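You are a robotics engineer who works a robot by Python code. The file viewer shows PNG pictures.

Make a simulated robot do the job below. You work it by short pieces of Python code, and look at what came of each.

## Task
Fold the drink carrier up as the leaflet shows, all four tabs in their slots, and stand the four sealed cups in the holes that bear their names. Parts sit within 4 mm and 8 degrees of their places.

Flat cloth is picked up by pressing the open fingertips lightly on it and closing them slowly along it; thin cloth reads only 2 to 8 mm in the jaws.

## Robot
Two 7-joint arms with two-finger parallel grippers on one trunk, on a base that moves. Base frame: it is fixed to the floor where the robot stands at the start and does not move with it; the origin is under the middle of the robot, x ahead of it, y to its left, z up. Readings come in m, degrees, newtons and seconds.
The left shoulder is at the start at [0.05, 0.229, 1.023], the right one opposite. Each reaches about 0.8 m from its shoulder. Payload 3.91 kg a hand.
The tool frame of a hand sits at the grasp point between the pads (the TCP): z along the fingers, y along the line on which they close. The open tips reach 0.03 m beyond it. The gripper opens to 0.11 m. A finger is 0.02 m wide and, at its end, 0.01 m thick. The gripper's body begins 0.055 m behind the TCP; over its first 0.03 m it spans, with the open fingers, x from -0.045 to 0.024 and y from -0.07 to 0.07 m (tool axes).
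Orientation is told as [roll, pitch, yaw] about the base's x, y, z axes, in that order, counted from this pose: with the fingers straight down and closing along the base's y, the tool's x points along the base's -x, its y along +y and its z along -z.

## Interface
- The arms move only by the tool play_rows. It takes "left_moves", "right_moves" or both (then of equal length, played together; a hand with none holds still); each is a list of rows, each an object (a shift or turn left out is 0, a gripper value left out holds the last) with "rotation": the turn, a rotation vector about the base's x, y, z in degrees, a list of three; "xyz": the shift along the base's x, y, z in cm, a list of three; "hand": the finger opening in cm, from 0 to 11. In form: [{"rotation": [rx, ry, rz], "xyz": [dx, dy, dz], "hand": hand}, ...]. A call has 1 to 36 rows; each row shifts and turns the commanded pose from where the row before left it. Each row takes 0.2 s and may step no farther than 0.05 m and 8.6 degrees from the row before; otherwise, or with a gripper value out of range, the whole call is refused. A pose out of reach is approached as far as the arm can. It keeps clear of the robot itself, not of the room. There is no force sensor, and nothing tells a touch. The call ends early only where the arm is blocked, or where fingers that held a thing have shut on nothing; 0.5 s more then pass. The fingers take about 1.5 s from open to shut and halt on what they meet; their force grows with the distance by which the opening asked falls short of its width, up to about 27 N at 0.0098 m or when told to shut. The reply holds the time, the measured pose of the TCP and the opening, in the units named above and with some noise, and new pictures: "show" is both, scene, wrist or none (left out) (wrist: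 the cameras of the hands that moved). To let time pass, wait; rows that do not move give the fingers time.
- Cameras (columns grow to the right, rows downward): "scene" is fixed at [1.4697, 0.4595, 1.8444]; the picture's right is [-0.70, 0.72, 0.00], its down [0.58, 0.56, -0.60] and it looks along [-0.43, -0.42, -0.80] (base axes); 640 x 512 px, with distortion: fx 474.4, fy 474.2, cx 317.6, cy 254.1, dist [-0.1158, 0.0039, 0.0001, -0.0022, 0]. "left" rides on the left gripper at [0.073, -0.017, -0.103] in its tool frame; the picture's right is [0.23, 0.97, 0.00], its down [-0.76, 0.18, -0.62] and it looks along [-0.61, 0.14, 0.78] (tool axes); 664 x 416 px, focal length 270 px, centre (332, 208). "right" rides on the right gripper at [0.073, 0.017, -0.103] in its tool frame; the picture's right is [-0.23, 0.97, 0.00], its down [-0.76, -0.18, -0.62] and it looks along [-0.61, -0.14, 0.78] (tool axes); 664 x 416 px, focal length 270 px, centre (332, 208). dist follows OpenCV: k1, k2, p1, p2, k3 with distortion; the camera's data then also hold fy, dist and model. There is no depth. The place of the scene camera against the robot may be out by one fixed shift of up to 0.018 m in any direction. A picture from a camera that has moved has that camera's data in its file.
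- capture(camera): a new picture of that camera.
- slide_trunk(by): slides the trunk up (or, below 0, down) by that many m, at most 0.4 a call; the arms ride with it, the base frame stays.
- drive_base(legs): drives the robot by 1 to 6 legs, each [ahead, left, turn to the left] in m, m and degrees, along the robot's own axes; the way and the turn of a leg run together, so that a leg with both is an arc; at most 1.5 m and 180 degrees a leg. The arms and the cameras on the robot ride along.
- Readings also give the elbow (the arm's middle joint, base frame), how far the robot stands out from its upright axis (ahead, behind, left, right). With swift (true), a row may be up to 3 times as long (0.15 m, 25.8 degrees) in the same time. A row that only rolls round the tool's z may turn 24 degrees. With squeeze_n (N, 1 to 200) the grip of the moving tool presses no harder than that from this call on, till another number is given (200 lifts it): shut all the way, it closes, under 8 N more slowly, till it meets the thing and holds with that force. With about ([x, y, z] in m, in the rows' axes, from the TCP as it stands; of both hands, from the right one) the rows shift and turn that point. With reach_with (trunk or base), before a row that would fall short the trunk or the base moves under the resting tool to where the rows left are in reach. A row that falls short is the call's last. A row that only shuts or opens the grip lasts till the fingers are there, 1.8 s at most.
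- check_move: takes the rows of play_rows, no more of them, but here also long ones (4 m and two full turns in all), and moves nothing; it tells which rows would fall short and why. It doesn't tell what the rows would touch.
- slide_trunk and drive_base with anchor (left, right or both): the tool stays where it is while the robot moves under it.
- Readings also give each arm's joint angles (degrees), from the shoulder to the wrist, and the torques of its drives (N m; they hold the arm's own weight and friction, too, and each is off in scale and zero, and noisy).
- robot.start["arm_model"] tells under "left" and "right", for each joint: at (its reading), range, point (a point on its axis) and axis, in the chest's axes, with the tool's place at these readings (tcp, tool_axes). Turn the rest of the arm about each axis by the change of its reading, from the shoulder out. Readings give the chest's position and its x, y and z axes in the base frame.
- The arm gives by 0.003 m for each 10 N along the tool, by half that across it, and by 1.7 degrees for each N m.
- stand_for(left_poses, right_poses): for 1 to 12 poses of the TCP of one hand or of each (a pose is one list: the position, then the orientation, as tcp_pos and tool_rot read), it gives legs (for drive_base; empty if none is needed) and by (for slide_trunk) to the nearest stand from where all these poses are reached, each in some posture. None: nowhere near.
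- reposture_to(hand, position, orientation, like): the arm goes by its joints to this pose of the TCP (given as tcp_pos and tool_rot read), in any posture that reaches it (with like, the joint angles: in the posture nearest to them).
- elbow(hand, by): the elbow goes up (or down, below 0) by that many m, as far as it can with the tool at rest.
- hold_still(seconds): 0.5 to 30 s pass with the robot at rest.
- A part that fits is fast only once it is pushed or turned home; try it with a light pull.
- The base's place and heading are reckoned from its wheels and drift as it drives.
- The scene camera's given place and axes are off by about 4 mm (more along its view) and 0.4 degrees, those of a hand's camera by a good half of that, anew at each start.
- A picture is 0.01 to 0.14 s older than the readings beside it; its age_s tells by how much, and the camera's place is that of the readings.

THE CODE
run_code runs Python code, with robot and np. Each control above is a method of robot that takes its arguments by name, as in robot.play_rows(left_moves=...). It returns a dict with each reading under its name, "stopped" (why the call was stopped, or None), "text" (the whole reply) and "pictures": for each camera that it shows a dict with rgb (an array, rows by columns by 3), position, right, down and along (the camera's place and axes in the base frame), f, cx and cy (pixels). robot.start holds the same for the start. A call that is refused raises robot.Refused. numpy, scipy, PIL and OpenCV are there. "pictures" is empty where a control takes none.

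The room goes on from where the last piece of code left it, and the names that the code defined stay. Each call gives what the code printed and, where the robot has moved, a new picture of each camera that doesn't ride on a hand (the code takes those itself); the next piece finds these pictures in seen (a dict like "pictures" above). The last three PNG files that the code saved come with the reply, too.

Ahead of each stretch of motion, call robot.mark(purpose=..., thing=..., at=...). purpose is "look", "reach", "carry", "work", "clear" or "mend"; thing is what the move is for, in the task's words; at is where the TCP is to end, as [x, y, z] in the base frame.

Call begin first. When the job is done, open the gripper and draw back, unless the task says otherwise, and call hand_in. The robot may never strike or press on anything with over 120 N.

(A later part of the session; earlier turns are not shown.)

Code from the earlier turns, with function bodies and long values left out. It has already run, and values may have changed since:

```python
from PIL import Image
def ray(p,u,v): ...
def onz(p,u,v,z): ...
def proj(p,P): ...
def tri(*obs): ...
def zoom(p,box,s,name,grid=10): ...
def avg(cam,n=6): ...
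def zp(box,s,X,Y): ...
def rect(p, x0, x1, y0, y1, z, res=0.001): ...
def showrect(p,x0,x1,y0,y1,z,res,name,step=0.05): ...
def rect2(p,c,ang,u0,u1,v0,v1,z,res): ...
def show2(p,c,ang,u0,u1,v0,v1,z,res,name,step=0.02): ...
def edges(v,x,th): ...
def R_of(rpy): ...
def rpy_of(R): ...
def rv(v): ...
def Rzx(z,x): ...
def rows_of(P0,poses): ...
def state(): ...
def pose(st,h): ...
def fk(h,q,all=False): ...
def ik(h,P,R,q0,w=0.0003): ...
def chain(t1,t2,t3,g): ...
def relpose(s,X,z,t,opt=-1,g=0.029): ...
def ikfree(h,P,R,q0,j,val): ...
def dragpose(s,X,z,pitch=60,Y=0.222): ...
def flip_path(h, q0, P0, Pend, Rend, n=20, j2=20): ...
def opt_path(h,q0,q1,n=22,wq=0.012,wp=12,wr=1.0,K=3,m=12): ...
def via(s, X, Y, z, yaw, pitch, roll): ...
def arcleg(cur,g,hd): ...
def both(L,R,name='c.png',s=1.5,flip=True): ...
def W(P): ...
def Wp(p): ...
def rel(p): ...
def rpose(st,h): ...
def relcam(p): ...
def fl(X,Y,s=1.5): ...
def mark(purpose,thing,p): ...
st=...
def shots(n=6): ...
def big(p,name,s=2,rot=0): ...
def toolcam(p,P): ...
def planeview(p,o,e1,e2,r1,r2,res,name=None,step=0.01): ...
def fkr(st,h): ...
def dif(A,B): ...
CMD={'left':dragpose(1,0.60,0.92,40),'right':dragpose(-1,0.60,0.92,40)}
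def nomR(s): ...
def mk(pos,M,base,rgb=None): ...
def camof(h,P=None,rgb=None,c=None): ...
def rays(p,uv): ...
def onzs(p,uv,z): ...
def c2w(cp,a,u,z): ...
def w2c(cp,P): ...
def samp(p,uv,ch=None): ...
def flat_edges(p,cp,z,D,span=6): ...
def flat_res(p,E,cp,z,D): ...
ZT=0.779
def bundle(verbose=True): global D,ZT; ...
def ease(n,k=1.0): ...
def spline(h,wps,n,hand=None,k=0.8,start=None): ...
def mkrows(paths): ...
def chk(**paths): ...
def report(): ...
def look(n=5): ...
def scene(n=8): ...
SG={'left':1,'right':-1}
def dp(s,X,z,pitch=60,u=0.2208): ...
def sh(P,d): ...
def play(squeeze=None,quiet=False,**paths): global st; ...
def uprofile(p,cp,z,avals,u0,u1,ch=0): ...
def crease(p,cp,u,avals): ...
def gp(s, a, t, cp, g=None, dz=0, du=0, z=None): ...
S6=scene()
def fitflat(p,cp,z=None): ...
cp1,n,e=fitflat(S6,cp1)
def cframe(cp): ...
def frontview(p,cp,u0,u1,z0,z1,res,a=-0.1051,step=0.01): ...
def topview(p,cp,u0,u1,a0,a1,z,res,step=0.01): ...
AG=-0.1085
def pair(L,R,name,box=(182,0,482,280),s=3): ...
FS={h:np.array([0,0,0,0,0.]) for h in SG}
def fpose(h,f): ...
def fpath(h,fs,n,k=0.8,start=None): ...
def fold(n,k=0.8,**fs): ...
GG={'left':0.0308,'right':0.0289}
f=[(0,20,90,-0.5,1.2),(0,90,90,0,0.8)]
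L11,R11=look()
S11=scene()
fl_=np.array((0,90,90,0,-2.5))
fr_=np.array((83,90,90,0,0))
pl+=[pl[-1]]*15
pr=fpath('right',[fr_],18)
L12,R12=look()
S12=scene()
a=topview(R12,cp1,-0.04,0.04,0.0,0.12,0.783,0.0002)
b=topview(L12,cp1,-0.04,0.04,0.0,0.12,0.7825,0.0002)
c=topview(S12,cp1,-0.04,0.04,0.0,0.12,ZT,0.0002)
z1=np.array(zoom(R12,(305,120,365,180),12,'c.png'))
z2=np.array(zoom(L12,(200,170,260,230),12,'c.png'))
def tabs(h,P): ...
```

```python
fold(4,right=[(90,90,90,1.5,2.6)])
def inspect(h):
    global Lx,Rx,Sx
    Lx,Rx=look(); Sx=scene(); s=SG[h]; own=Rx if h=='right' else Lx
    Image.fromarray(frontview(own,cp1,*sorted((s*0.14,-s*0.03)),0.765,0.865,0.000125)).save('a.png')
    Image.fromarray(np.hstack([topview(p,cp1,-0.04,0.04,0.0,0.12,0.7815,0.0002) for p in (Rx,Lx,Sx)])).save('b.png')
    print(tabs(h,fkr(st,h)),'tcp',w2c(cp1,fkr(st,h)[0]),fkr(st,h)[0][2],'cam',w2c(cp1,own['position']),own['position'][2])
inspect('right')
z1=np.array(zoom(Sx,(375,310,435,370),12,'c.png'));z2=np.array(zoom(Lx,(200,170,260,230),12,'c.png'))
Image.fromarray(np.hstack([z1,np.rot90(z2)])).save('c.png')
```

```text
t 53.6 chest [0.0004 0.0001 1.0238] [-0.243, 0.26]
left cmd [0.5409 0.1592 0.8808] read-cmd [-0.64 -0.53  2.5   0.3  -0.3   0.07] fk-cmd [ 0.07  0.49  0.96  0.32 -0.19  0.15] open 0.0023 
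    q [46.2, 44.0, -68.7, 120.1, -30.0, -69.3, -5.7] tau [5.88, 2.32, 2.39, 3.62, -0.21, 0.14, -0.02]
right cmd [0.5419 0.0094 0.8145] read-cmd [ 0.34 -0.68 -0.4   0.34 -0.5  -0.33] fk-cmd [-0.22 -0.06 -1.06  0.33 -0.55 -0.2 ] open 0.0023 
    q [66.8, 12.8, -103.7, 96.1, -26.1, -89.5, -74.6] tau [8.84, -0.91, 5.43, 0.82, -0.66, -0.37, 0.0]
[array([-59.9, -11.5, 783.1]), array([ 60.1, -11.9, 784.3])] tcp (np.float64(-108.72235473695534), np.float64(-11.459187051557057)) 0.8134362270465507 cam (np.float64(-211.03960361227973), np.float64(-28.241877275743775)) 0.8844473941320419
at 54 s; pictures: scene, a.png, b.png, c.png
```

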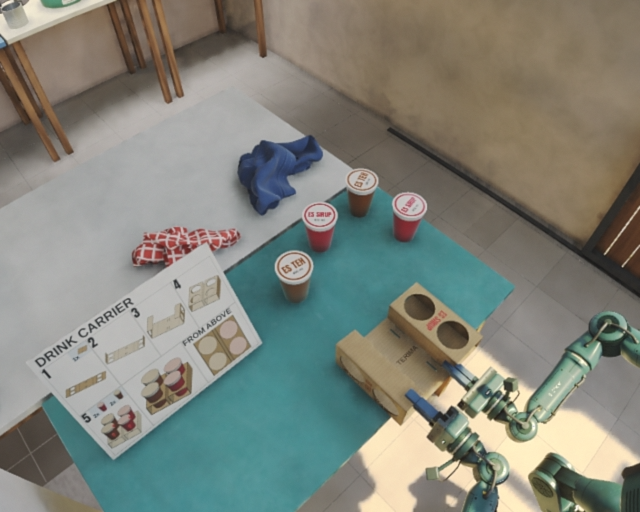

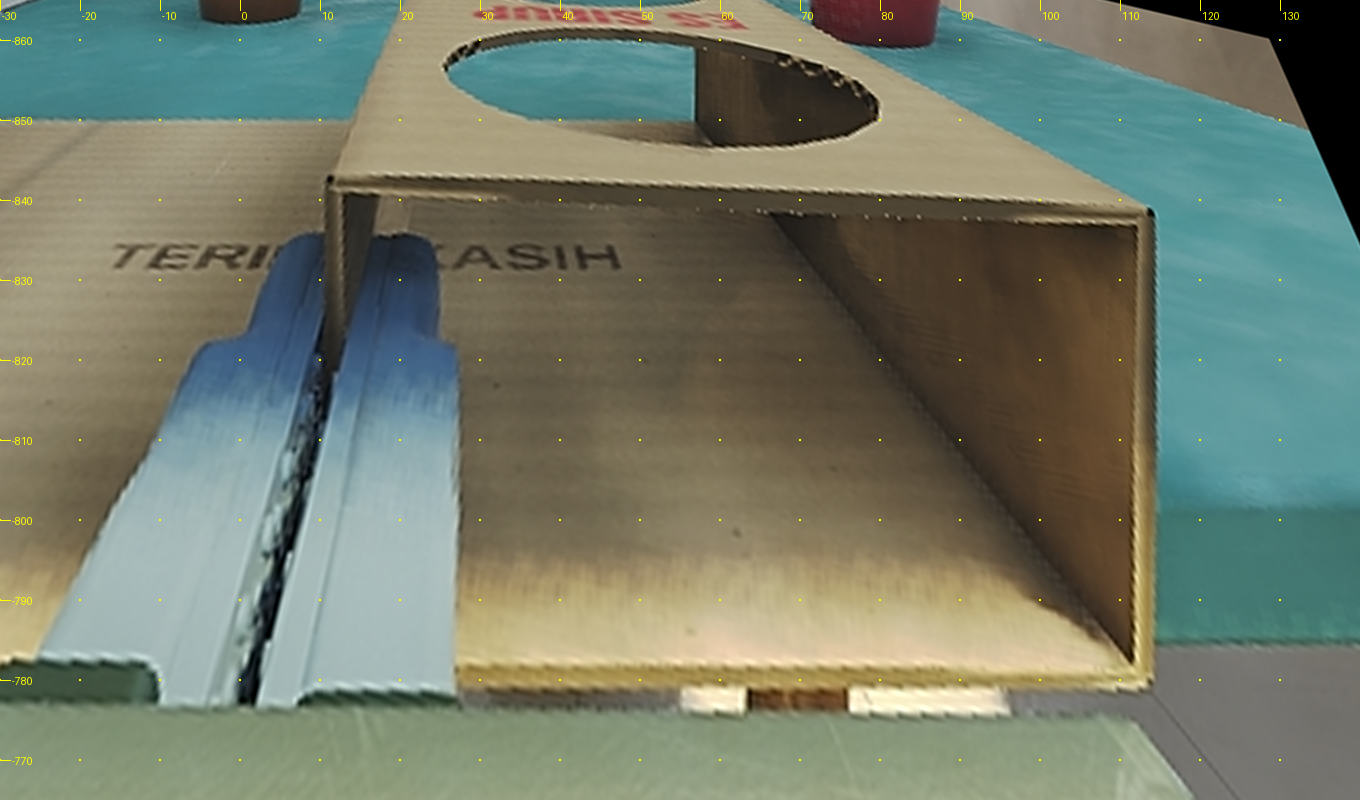

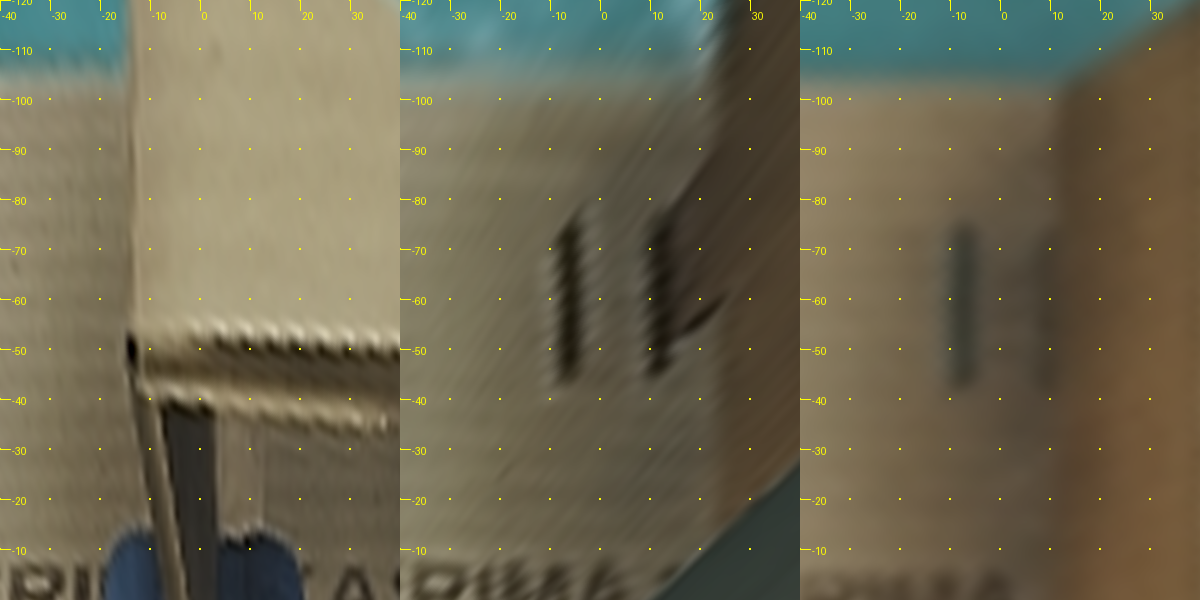

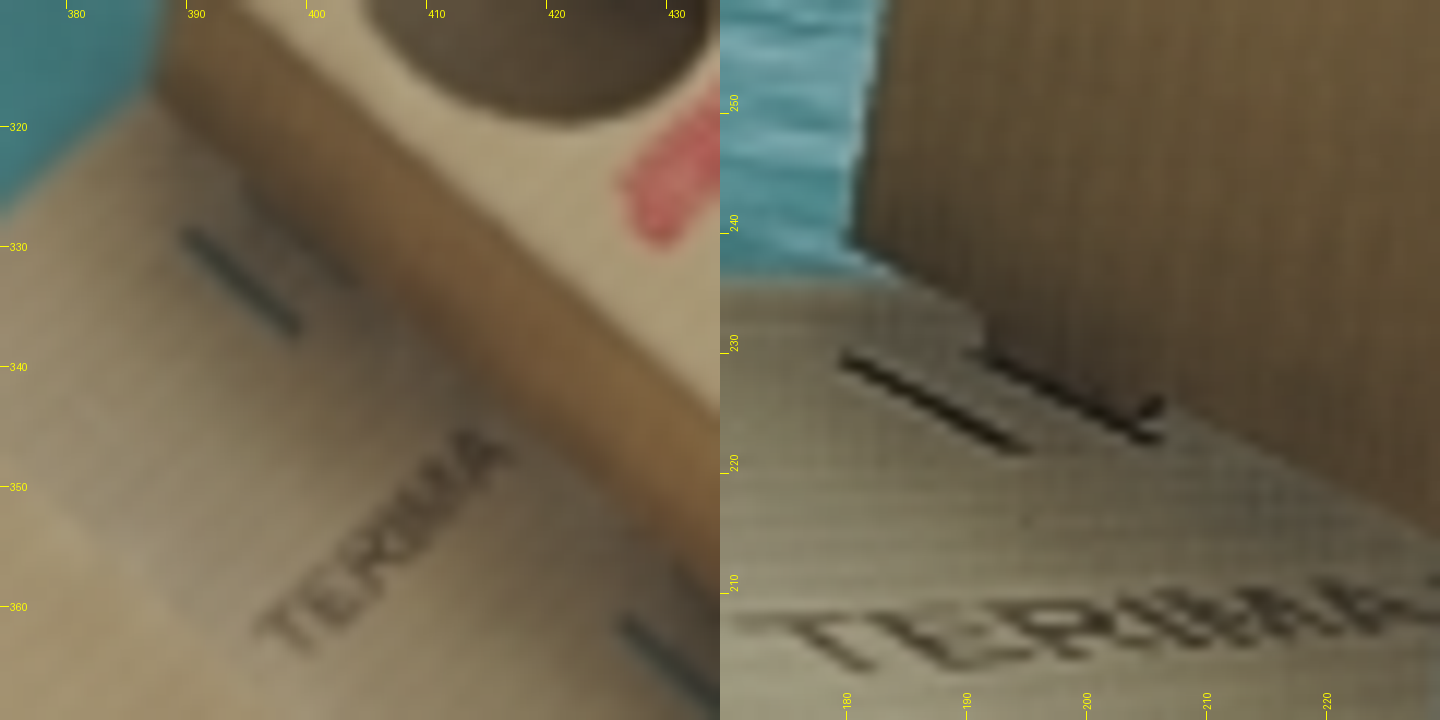

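```python
fold(5,right=[(90,90,90,1.4,-3.6)])
inspect('right')
z1=np.array(zoom(Sx,(375,310,435,370),12,'c.png'));z2=np.array(zoom(Lx,(200,170,260,230),12,'c.png'))
Image.fromarray(np.hstack([z1,np.rot90(z2)])).save('c.png')
```

```text
t 55.0 chest [0.0002 0.0002 1.0239] [-0.243, 0.26]
left cmd [0.5409 0.1592 0.8808] read-cmd [-0.84 -0.45  2.5   0.2  -0.3  -0.03] fk-cmd [ 0.07  0.22  1.61  0.29 -0.38  0.06] open 0.0023 
    q [46.2, 44.0, -68.7, 120.1, -30.2, -69.2, -5.6] tau [6.36, 2.49, 2.33, 3.67, -0.04, 0.05, -0.09]
right cmd [0.5419 0.0095 0.8083] read-cmd [-0.77  1.06  0.9  -0.07 -0.7  -0.23] fk-cmd [-0.19  0.64  0.04 -0.07 -0.6  -0.18] open 0.0023 
    q [66.3, 12.5, -104.0, 95.3, -26.6, -89.3, -74.5] tau [7.72, 0.9, 4.27, 0.87, 0.26, -0.42, 0.09]
[array([-59.9, -10.9, 778.1]), array([ 60.1, -11.2, 779.3])] tcp (np.float64(-108.68879924875455), np.float64(-10.663473458299539)) 0.8083401891022696 cam (np.float64(-211.0589319176274), np.float64(-26.983689376860514)) 0.8793829258819613
at 55 s; pictures: scene, a.png, b.png, c.png
```

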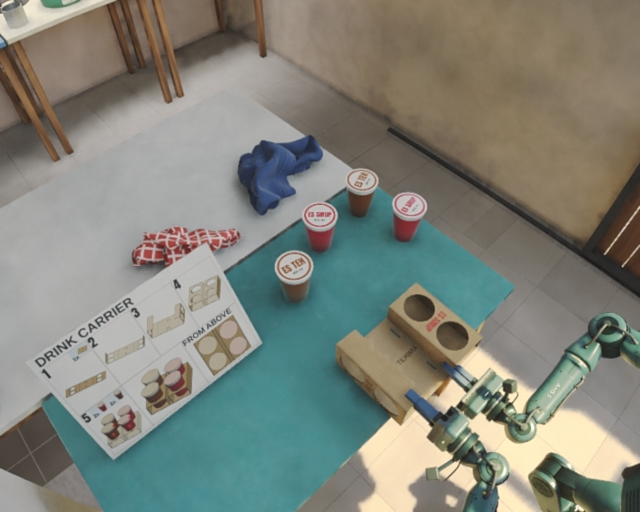

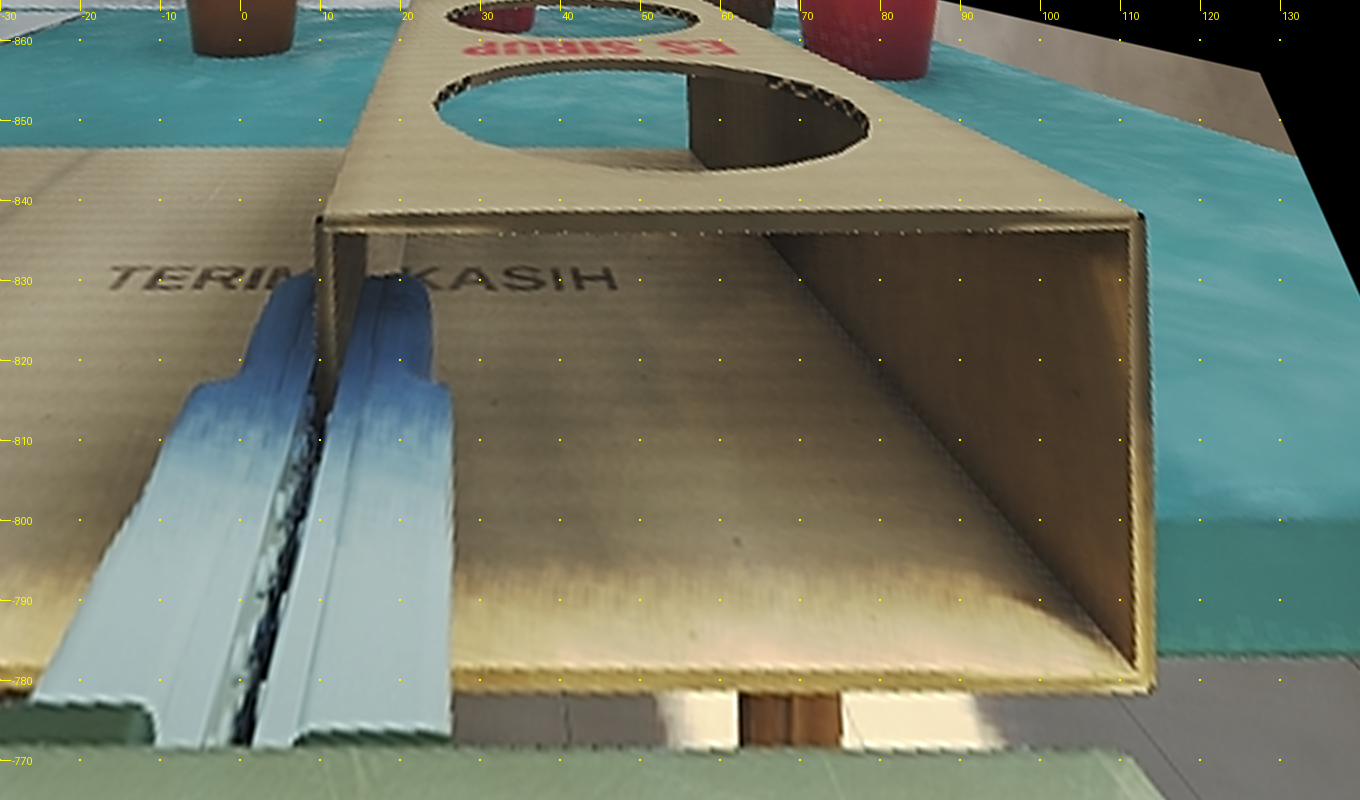

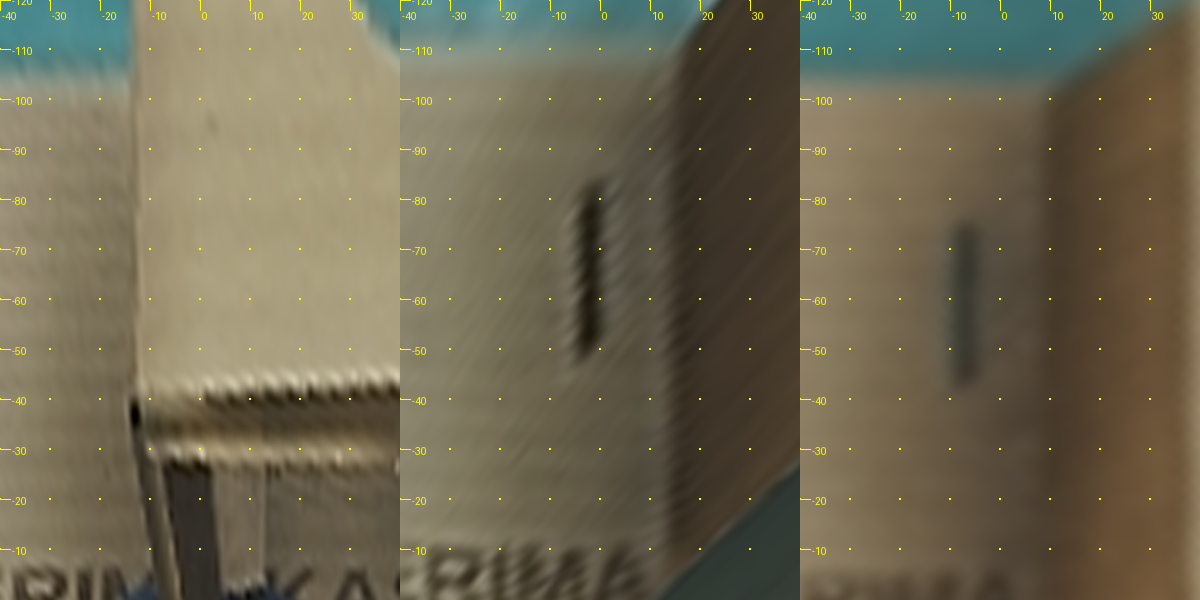

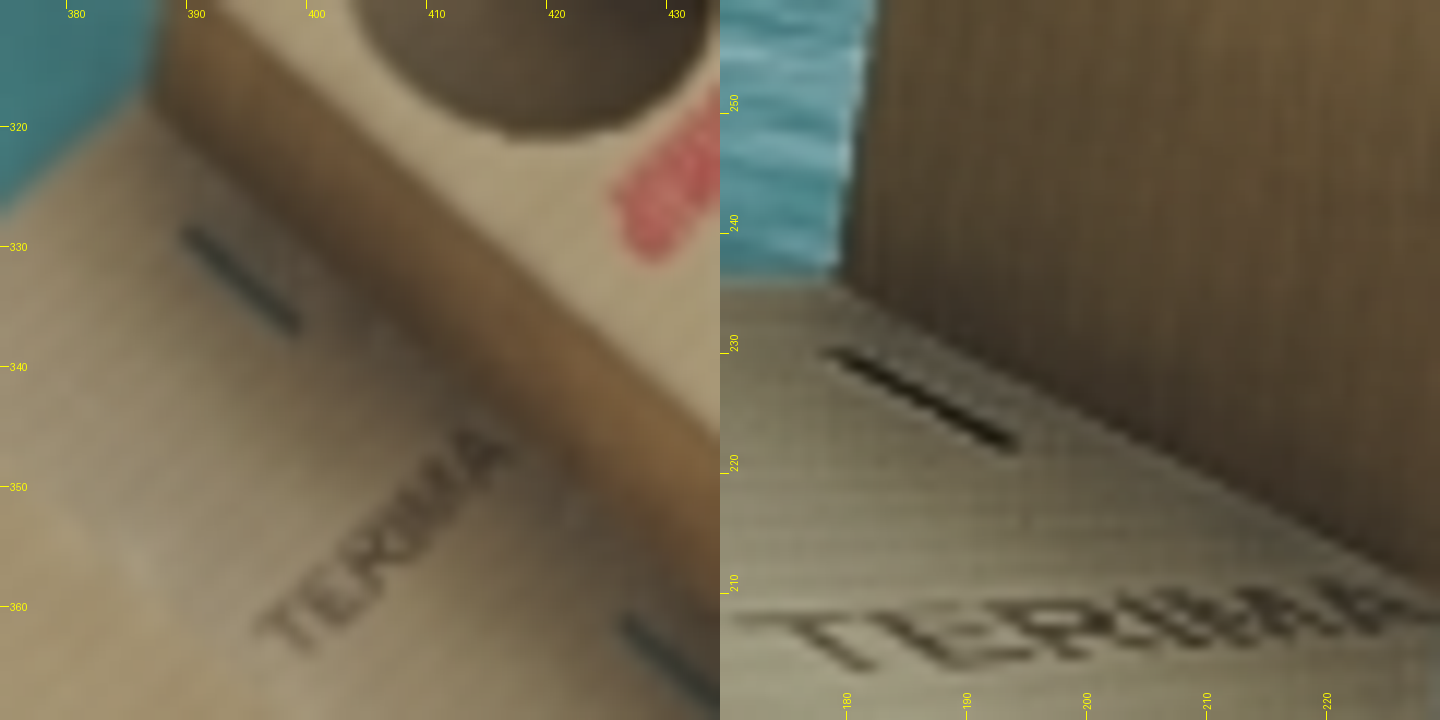

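```python
fold(3,right=[(90,90,90,1.5,2.0)])
inspect('right')
z1=np.array(zoom(Sx,(375,310,435,370),12,'c.png'));z2=np.array(zoom(Lx,(200,170,260,230),12,'c.png'))
Image.fromarray(np.hstack([z1,np.rot90(z2)])).save('c.png')
```

```text
t 55.9 chest [0.0004 0.     1.0238] [-0.243, 0.26]
left cmd [0.5409 0.1592 0.8808] read-cmd [-0.73 -0.74  2.5   0.3  -0.2  -0.03] fk-cmd [-0.34 -0.29  1.35  0.27 -0.22 -0.04] open 0.0023 
    q [46.2, 44.0, -68.7, 120.2, -30.0, -69.2, -5.7] tau [5.84, 2.34, 2.36, 3.42, -0.22, 0.12, 0.0]
right cmd [0.5419 0.0094 0.8139] read-cmd [-1.78  1.3  -0.3   0.1  -0.39 -0.33] fk-cmd [-0.87  0.17 -2.06  0.03 -0.4  -0.3 ] open 0.0023 
    q [66.6, 12.7, -103.7, 96.0, -26.1, -89.6, -74.9] tau [9.79, -0.71, 6.16, 1.54, -0.67, -0.2, -0.06]
[array([-60.6, -11.5, 781.4]), array([ 59.3, -12.1, 782.2])] tcp (np.float64(-109.3653882896302), np.float64(-11.228295419456284)) 0.8118436249736745 cam (np.float64(-211.52069571970273), np.float64(-27.467483380851068)) 0.883213407778735
at 56 s; pictures: scene, a.png, b.png, c.png
```

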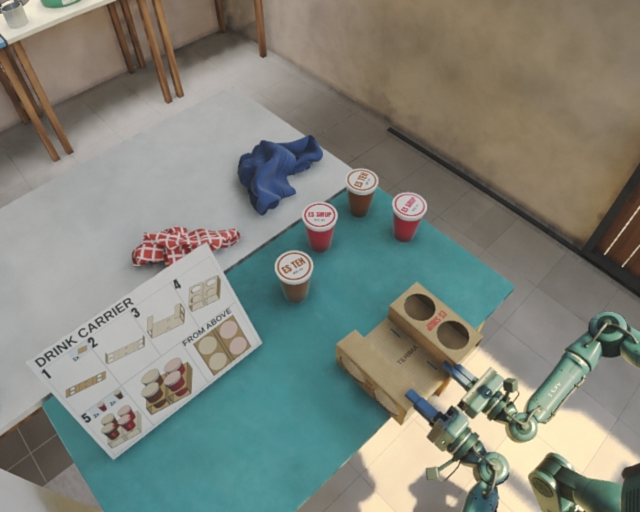

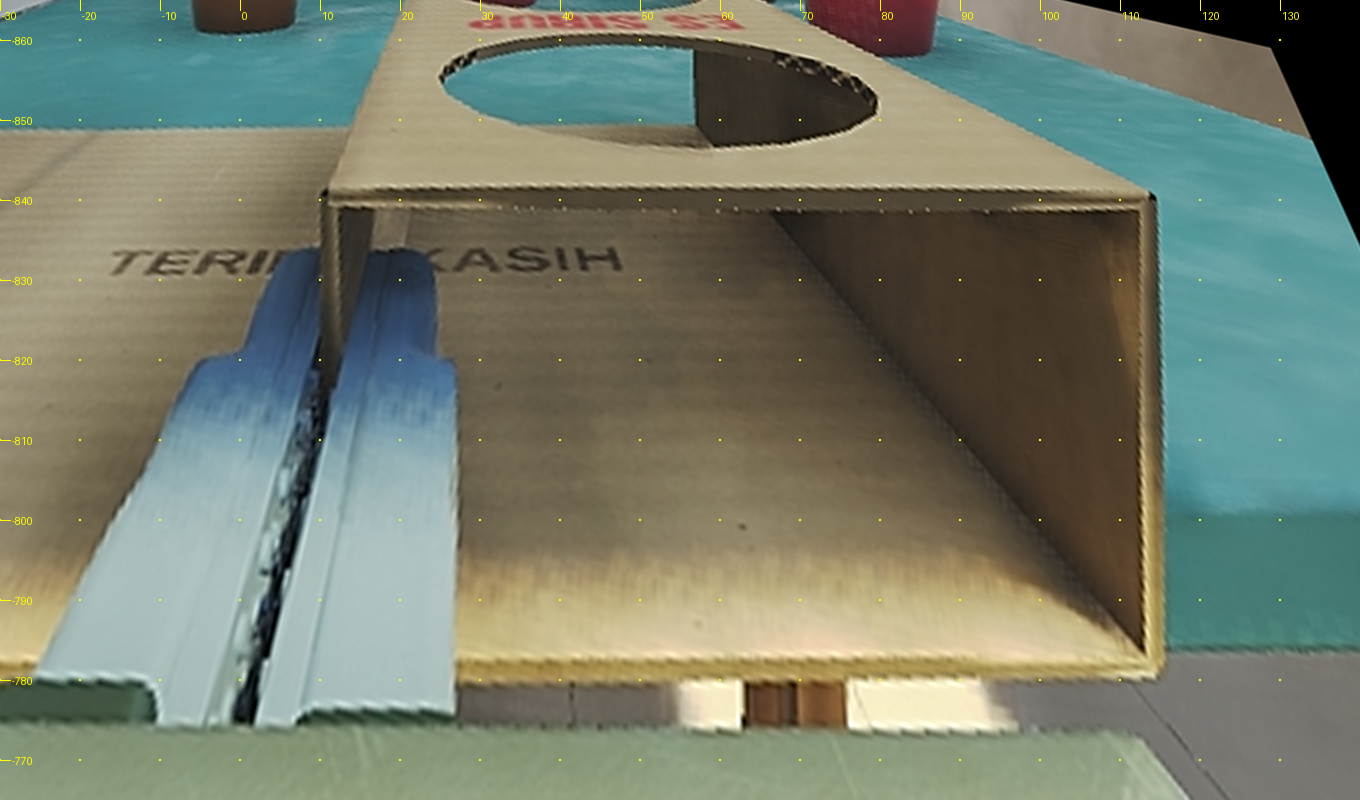

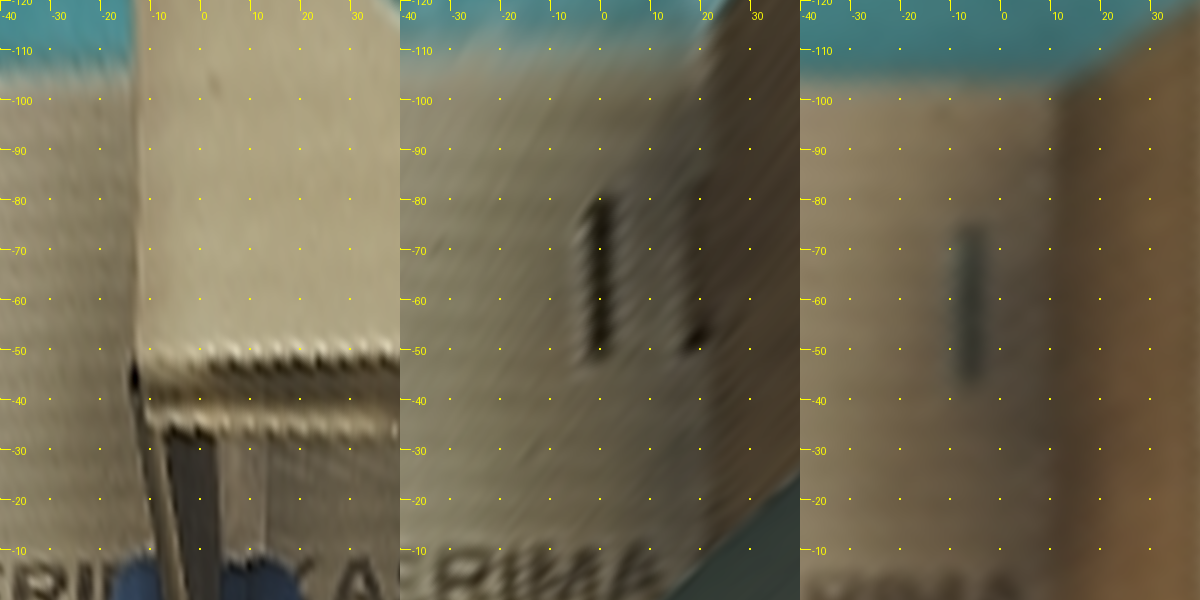

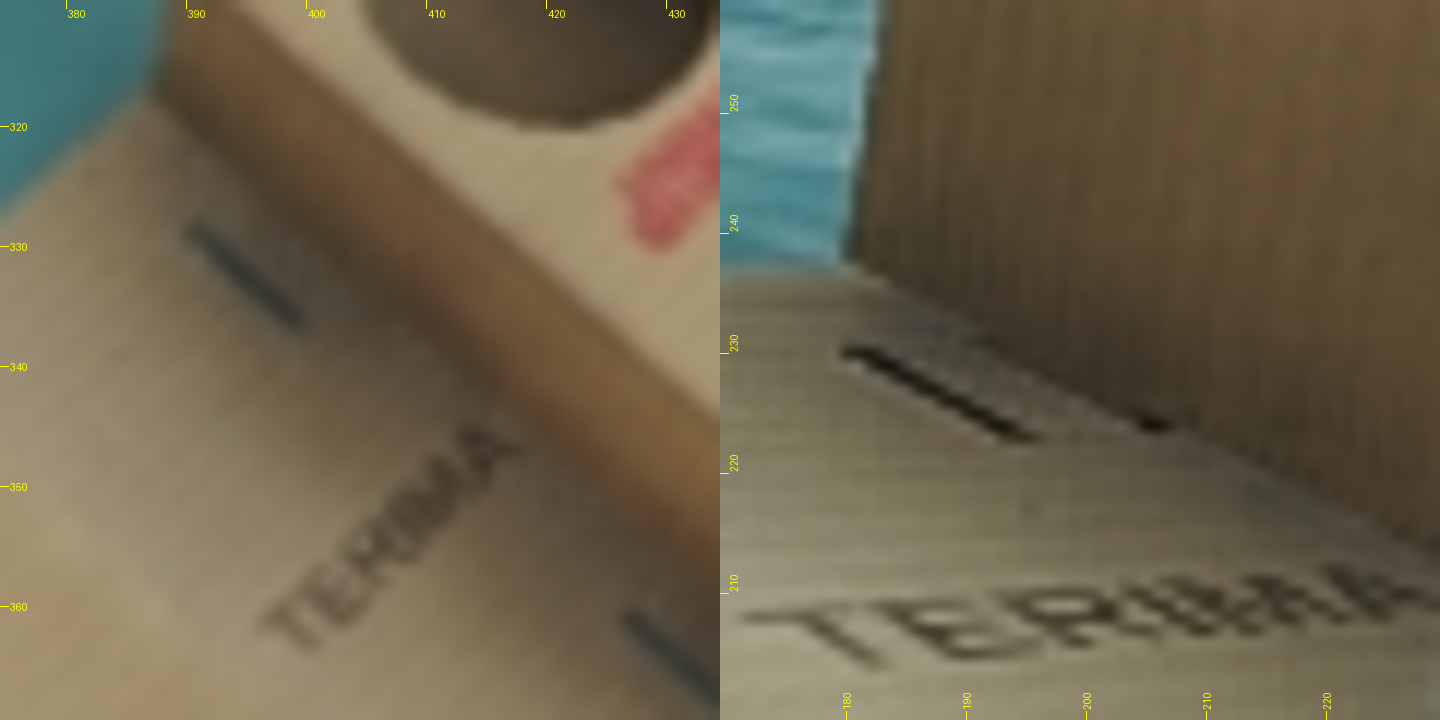

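```python
fold(3,right=[(90,90,90,1.5,5.0)])
inspect('right')
z1=np.array(zoom(Sx,(375,310,435,370),12,'c.png'));z2=np.array(zoom(Lx,(200,170,260,230),12,'c.png'))
Image.fromarray(np.hstack([z1,np.rot90(z2)])).save('c.png')
Image.fromarray(frontview(Lx,cp1,0.08,0.22,0.765,0.85,0.000125)).save('b.png')
```

```text
t 56.8 chest [0.0004 0.0001 1.0239] [-0.243, 0.26]
left cmd [0.5409 0.1592 0.8808] read-cmd [-0.73 -0.64  2.6   0.3  -0.2  -0.03] fk-cmd [-0.34 -0.29  1.35  0.27 -0.22 -0.04] open 0.0023 
    q [46.2, 44.0, -68.7, 120.2, -30.0, -69.2, -5.7] tau [6.01, 2.71, 2.29, 3.5, -0.11, 0.07, -0.05]
right cmd [0.5419 0.0094 0.8169] read-cmd [-1.43  0.52  0.    0.2  -0.46 -0.23] fk-cmd [-0.78  0.57 -0.62  0.27 -0.41 -0.28] open 0.0023 
    q [66.9, 12.8, -103.3, 96.5, -25.8, -89.7, -75.2] tau [9.55, -0.82, 5.87, 1.09, -0.6, -0.35, -0.07]
[array([-60.6, -10.9, 785.8]), array([ 59.4, -11.5, 786.7])] tcp (np.float64(-109.27677533268177), np.float64(-10.827958029822495)) 0.8162809186620718 cam (np.float64(-211.4423828524164), np.float64(-27.389664035175844)) 0.8875617891234755
at 57 s; pictures: scene, a.png, c.png, b.png
```

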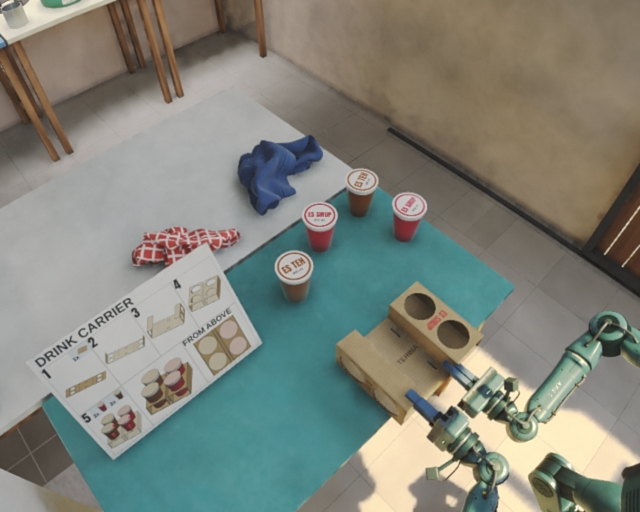

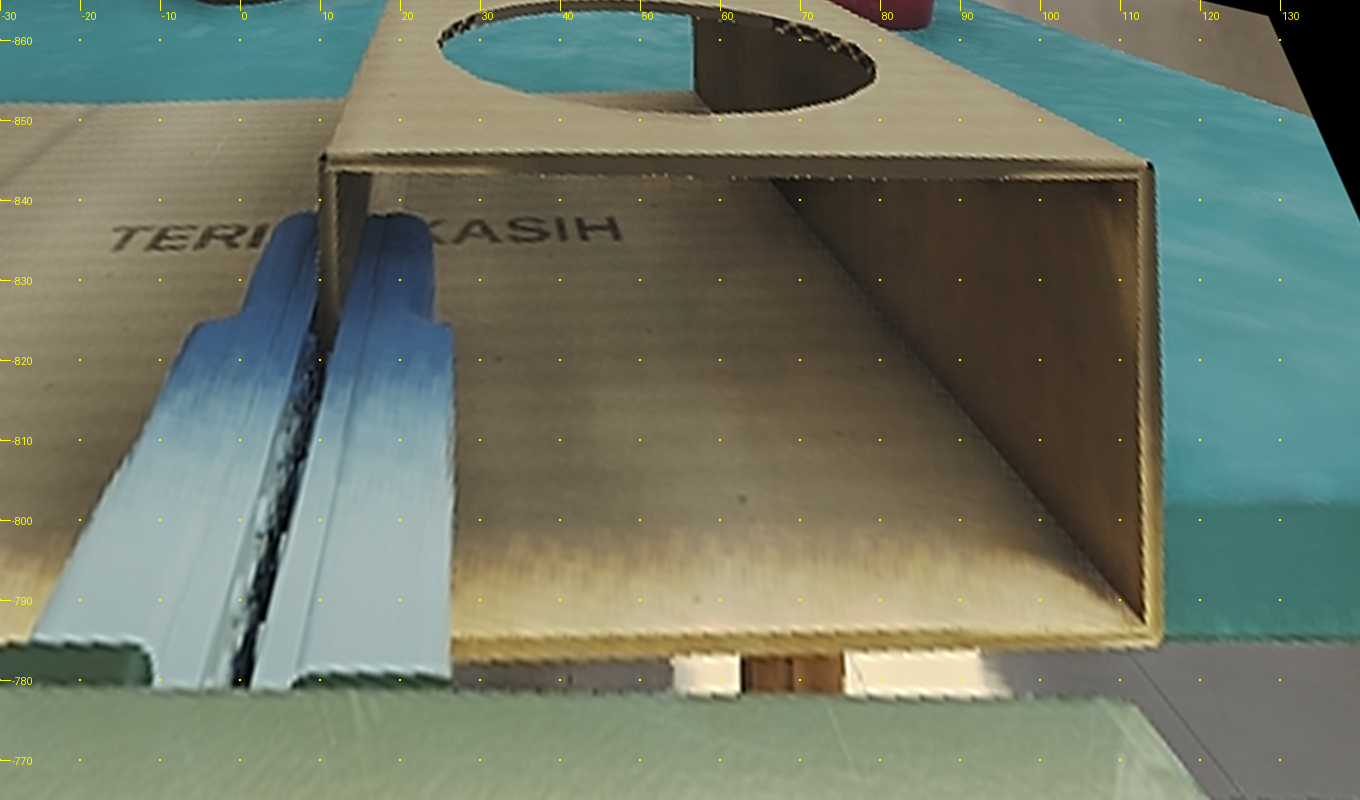

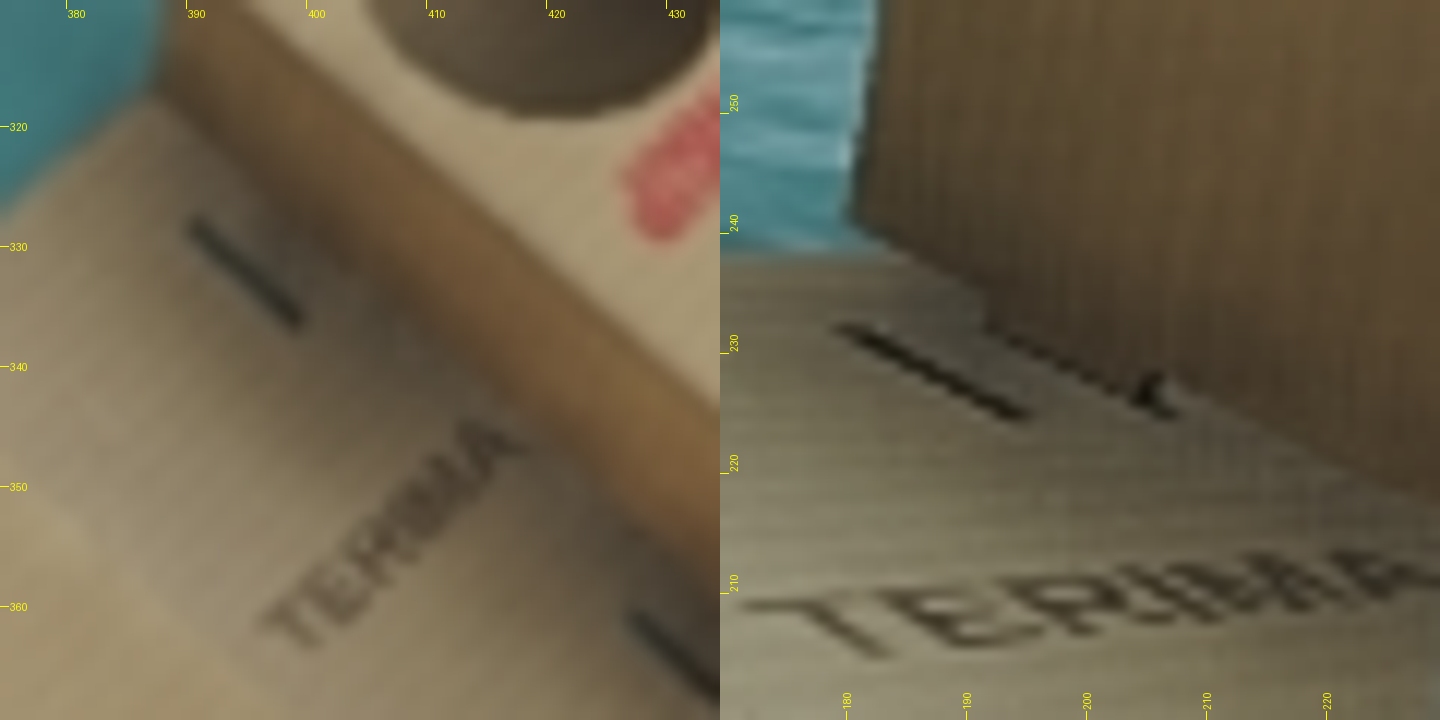

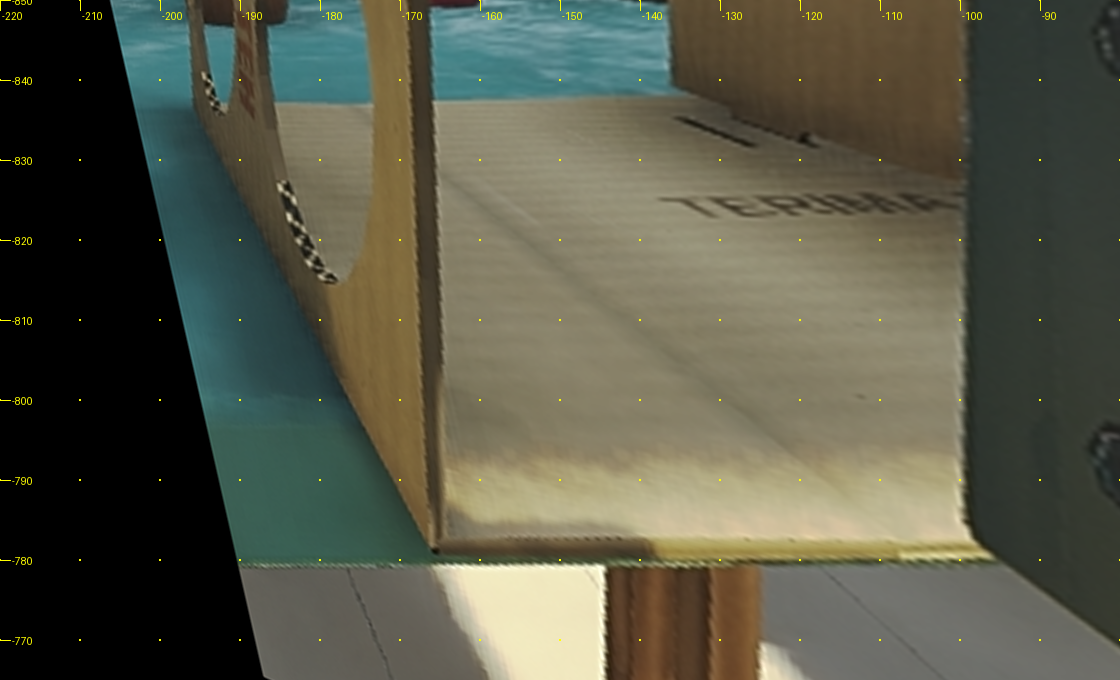

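```python
fa=np.array((84,90,90,2.0,0)); fb=np.array((90,90,90,2.3,2.4))
play(right=fpath('right',[fa],3)+fpath('right',[fb],4,start=fa)); FS['right']=fb
def insp2():
    inspect('right')
    z1=np.array(zoom(Sx,(375,310,435,370),12,'c.png'));z2=np.array(zoom(Lx,(200,170,260,230),12,'c.png'))
    Image.fromarray(np.hstack([z1,np.rot90(z2)])).resize((1080,540)).save('b.png')
    import os; os.remove('c.png')
insp2()
```

```text
t 58.6 chest [0.0004 0.0001 1.0238] [-0.243, 0.26]
left cmd [0.5409 0.1592 0.8808] read-cmd [-0.73 -0.64  2.5   0.3  -0.2  -0.03] fk-cmd [-0.34  0.04  1.32  0.27 -0.21  0.06] open 0.0023 
    q [46.2, 44.0, -68.7, 120.2, -30.0, -69.3, -5.7] tau [6.01, 3.08, 2.2, 3.66, -0.1, 0.21, -0.03]
right cmd [0.5419 0.0086 0.8143] read-cmd [-0.03 -0.5  -0.2  -0.03 -0.5  -0.23] fk-cmd [-0.79  0.45 -1.33  0.01 -0.42 -0.09] open 0.0023 
    q [66.5, 13.0, -103.4, 96.3, -26.3, -89.3, -75.2] tau [9.64, -0.11, 5.83, 1.48, -0.6, -0.4, -0.1]
[array([-60.6, -11.8, 782.5]), array([ 59.4, -12. , 783.4])] tcp (np.float64(-109.28457024197161), np.float64(-11.745581714562123)) 0.8129658990198931 cam (np.float64(-211.3985146130203), np.float64(-28.326371294678115)) 0.8843163281798214
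at 59 s; pictures: scene, a.png, b.png
```

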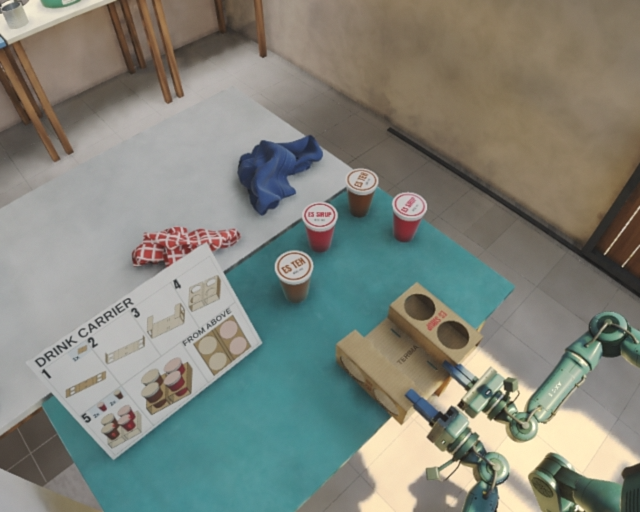

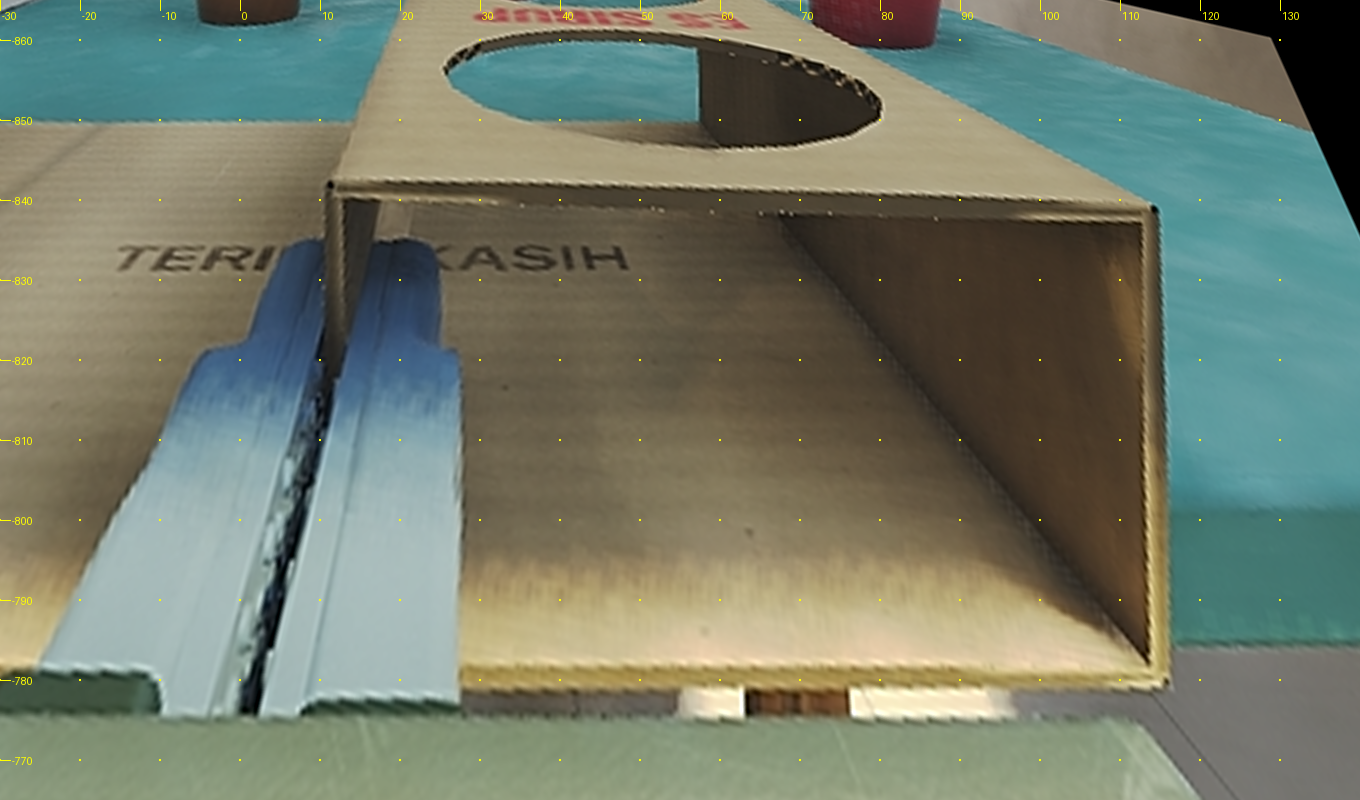

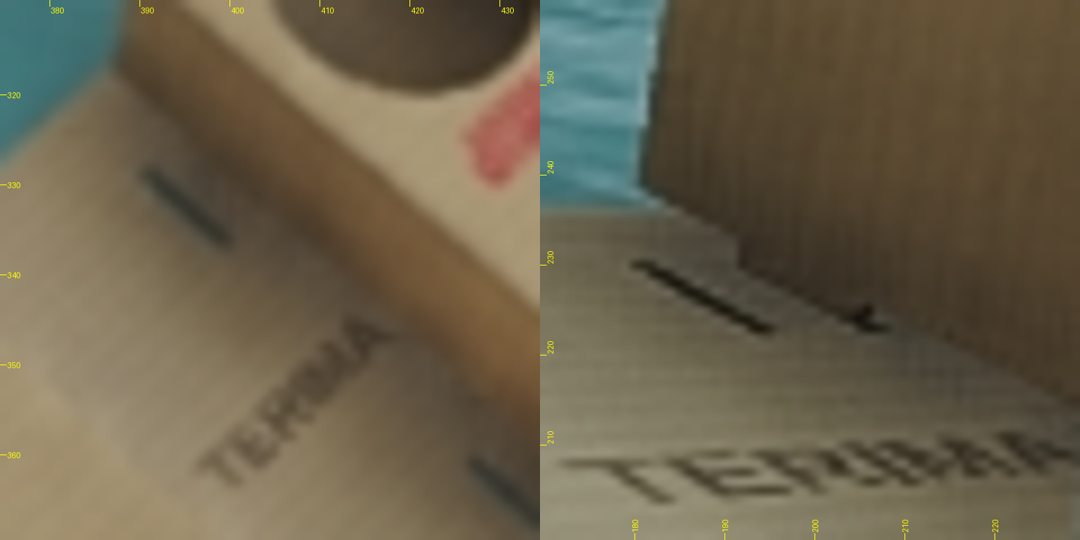

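```python
def tilt(P,deg): return (P[0],rv([0,deg,0])@P[1])
ps=[fpose('right',np.array((90,90,90,3.1,dz))) for dz in (2.2,1.0,-1.0,-3.0,-4.8,-6.0,-6.0,-6.0)]
ps=[tilt(p,t) for p,t in zip(ps,(0,0.2,0.4,0.6,0.8,1.0,1.0,1.0))]
play(right=ps); FS['right']=np.array((90,90,90,3.1,-6.0))
insp2()
```

```text
t 60.3 chest [-0.0005  0.0002  1.0241] [-0.243, 0.26]
left cmd [0.5409 0.1592 0.8808] read-cmd [-0.09  0.3   2.5   0.2  -0.3  -0.03] fk-cmd [-0.09 -0.06  0.1   0.25 -0.27  0.13] open 0.0023 
    q [46.1, 43.9, -68.8, 120.0, -30.3, -69.3, -5.5] tau [6.39, 2.36, 2.54, 4.22, -0.39, 0.2, -0.11]
right cmd [0.5419 0.0078 0.8059] read-cmd [-0.05  0.6   6.    0.2  -1.57 -0.53] fk-cmd [ 0.31  0.47  5.27  0.27 -1.68 -0.21] open 0.0023 
    q [66.1, 13.0, -103.3, 95.8, -26.9, -89.1, -74.8] tau [4.66, -0.04, 1.7, 0.49, 1.55, 0.46, 0.04]
[array([-59.3, -12.6, 780.9]), array([ 60.7, -13. , 782.4])] tcp (np.float64(-108.18576758082199), np.float64(-12.536077182197987)) 0.8111682700458478 cam (np.float64(-210.66262182289626), np.float64(-29.217378514933294)) 0.8819728778755278
at 60 s; pictures: scene, a.png, b.png
```

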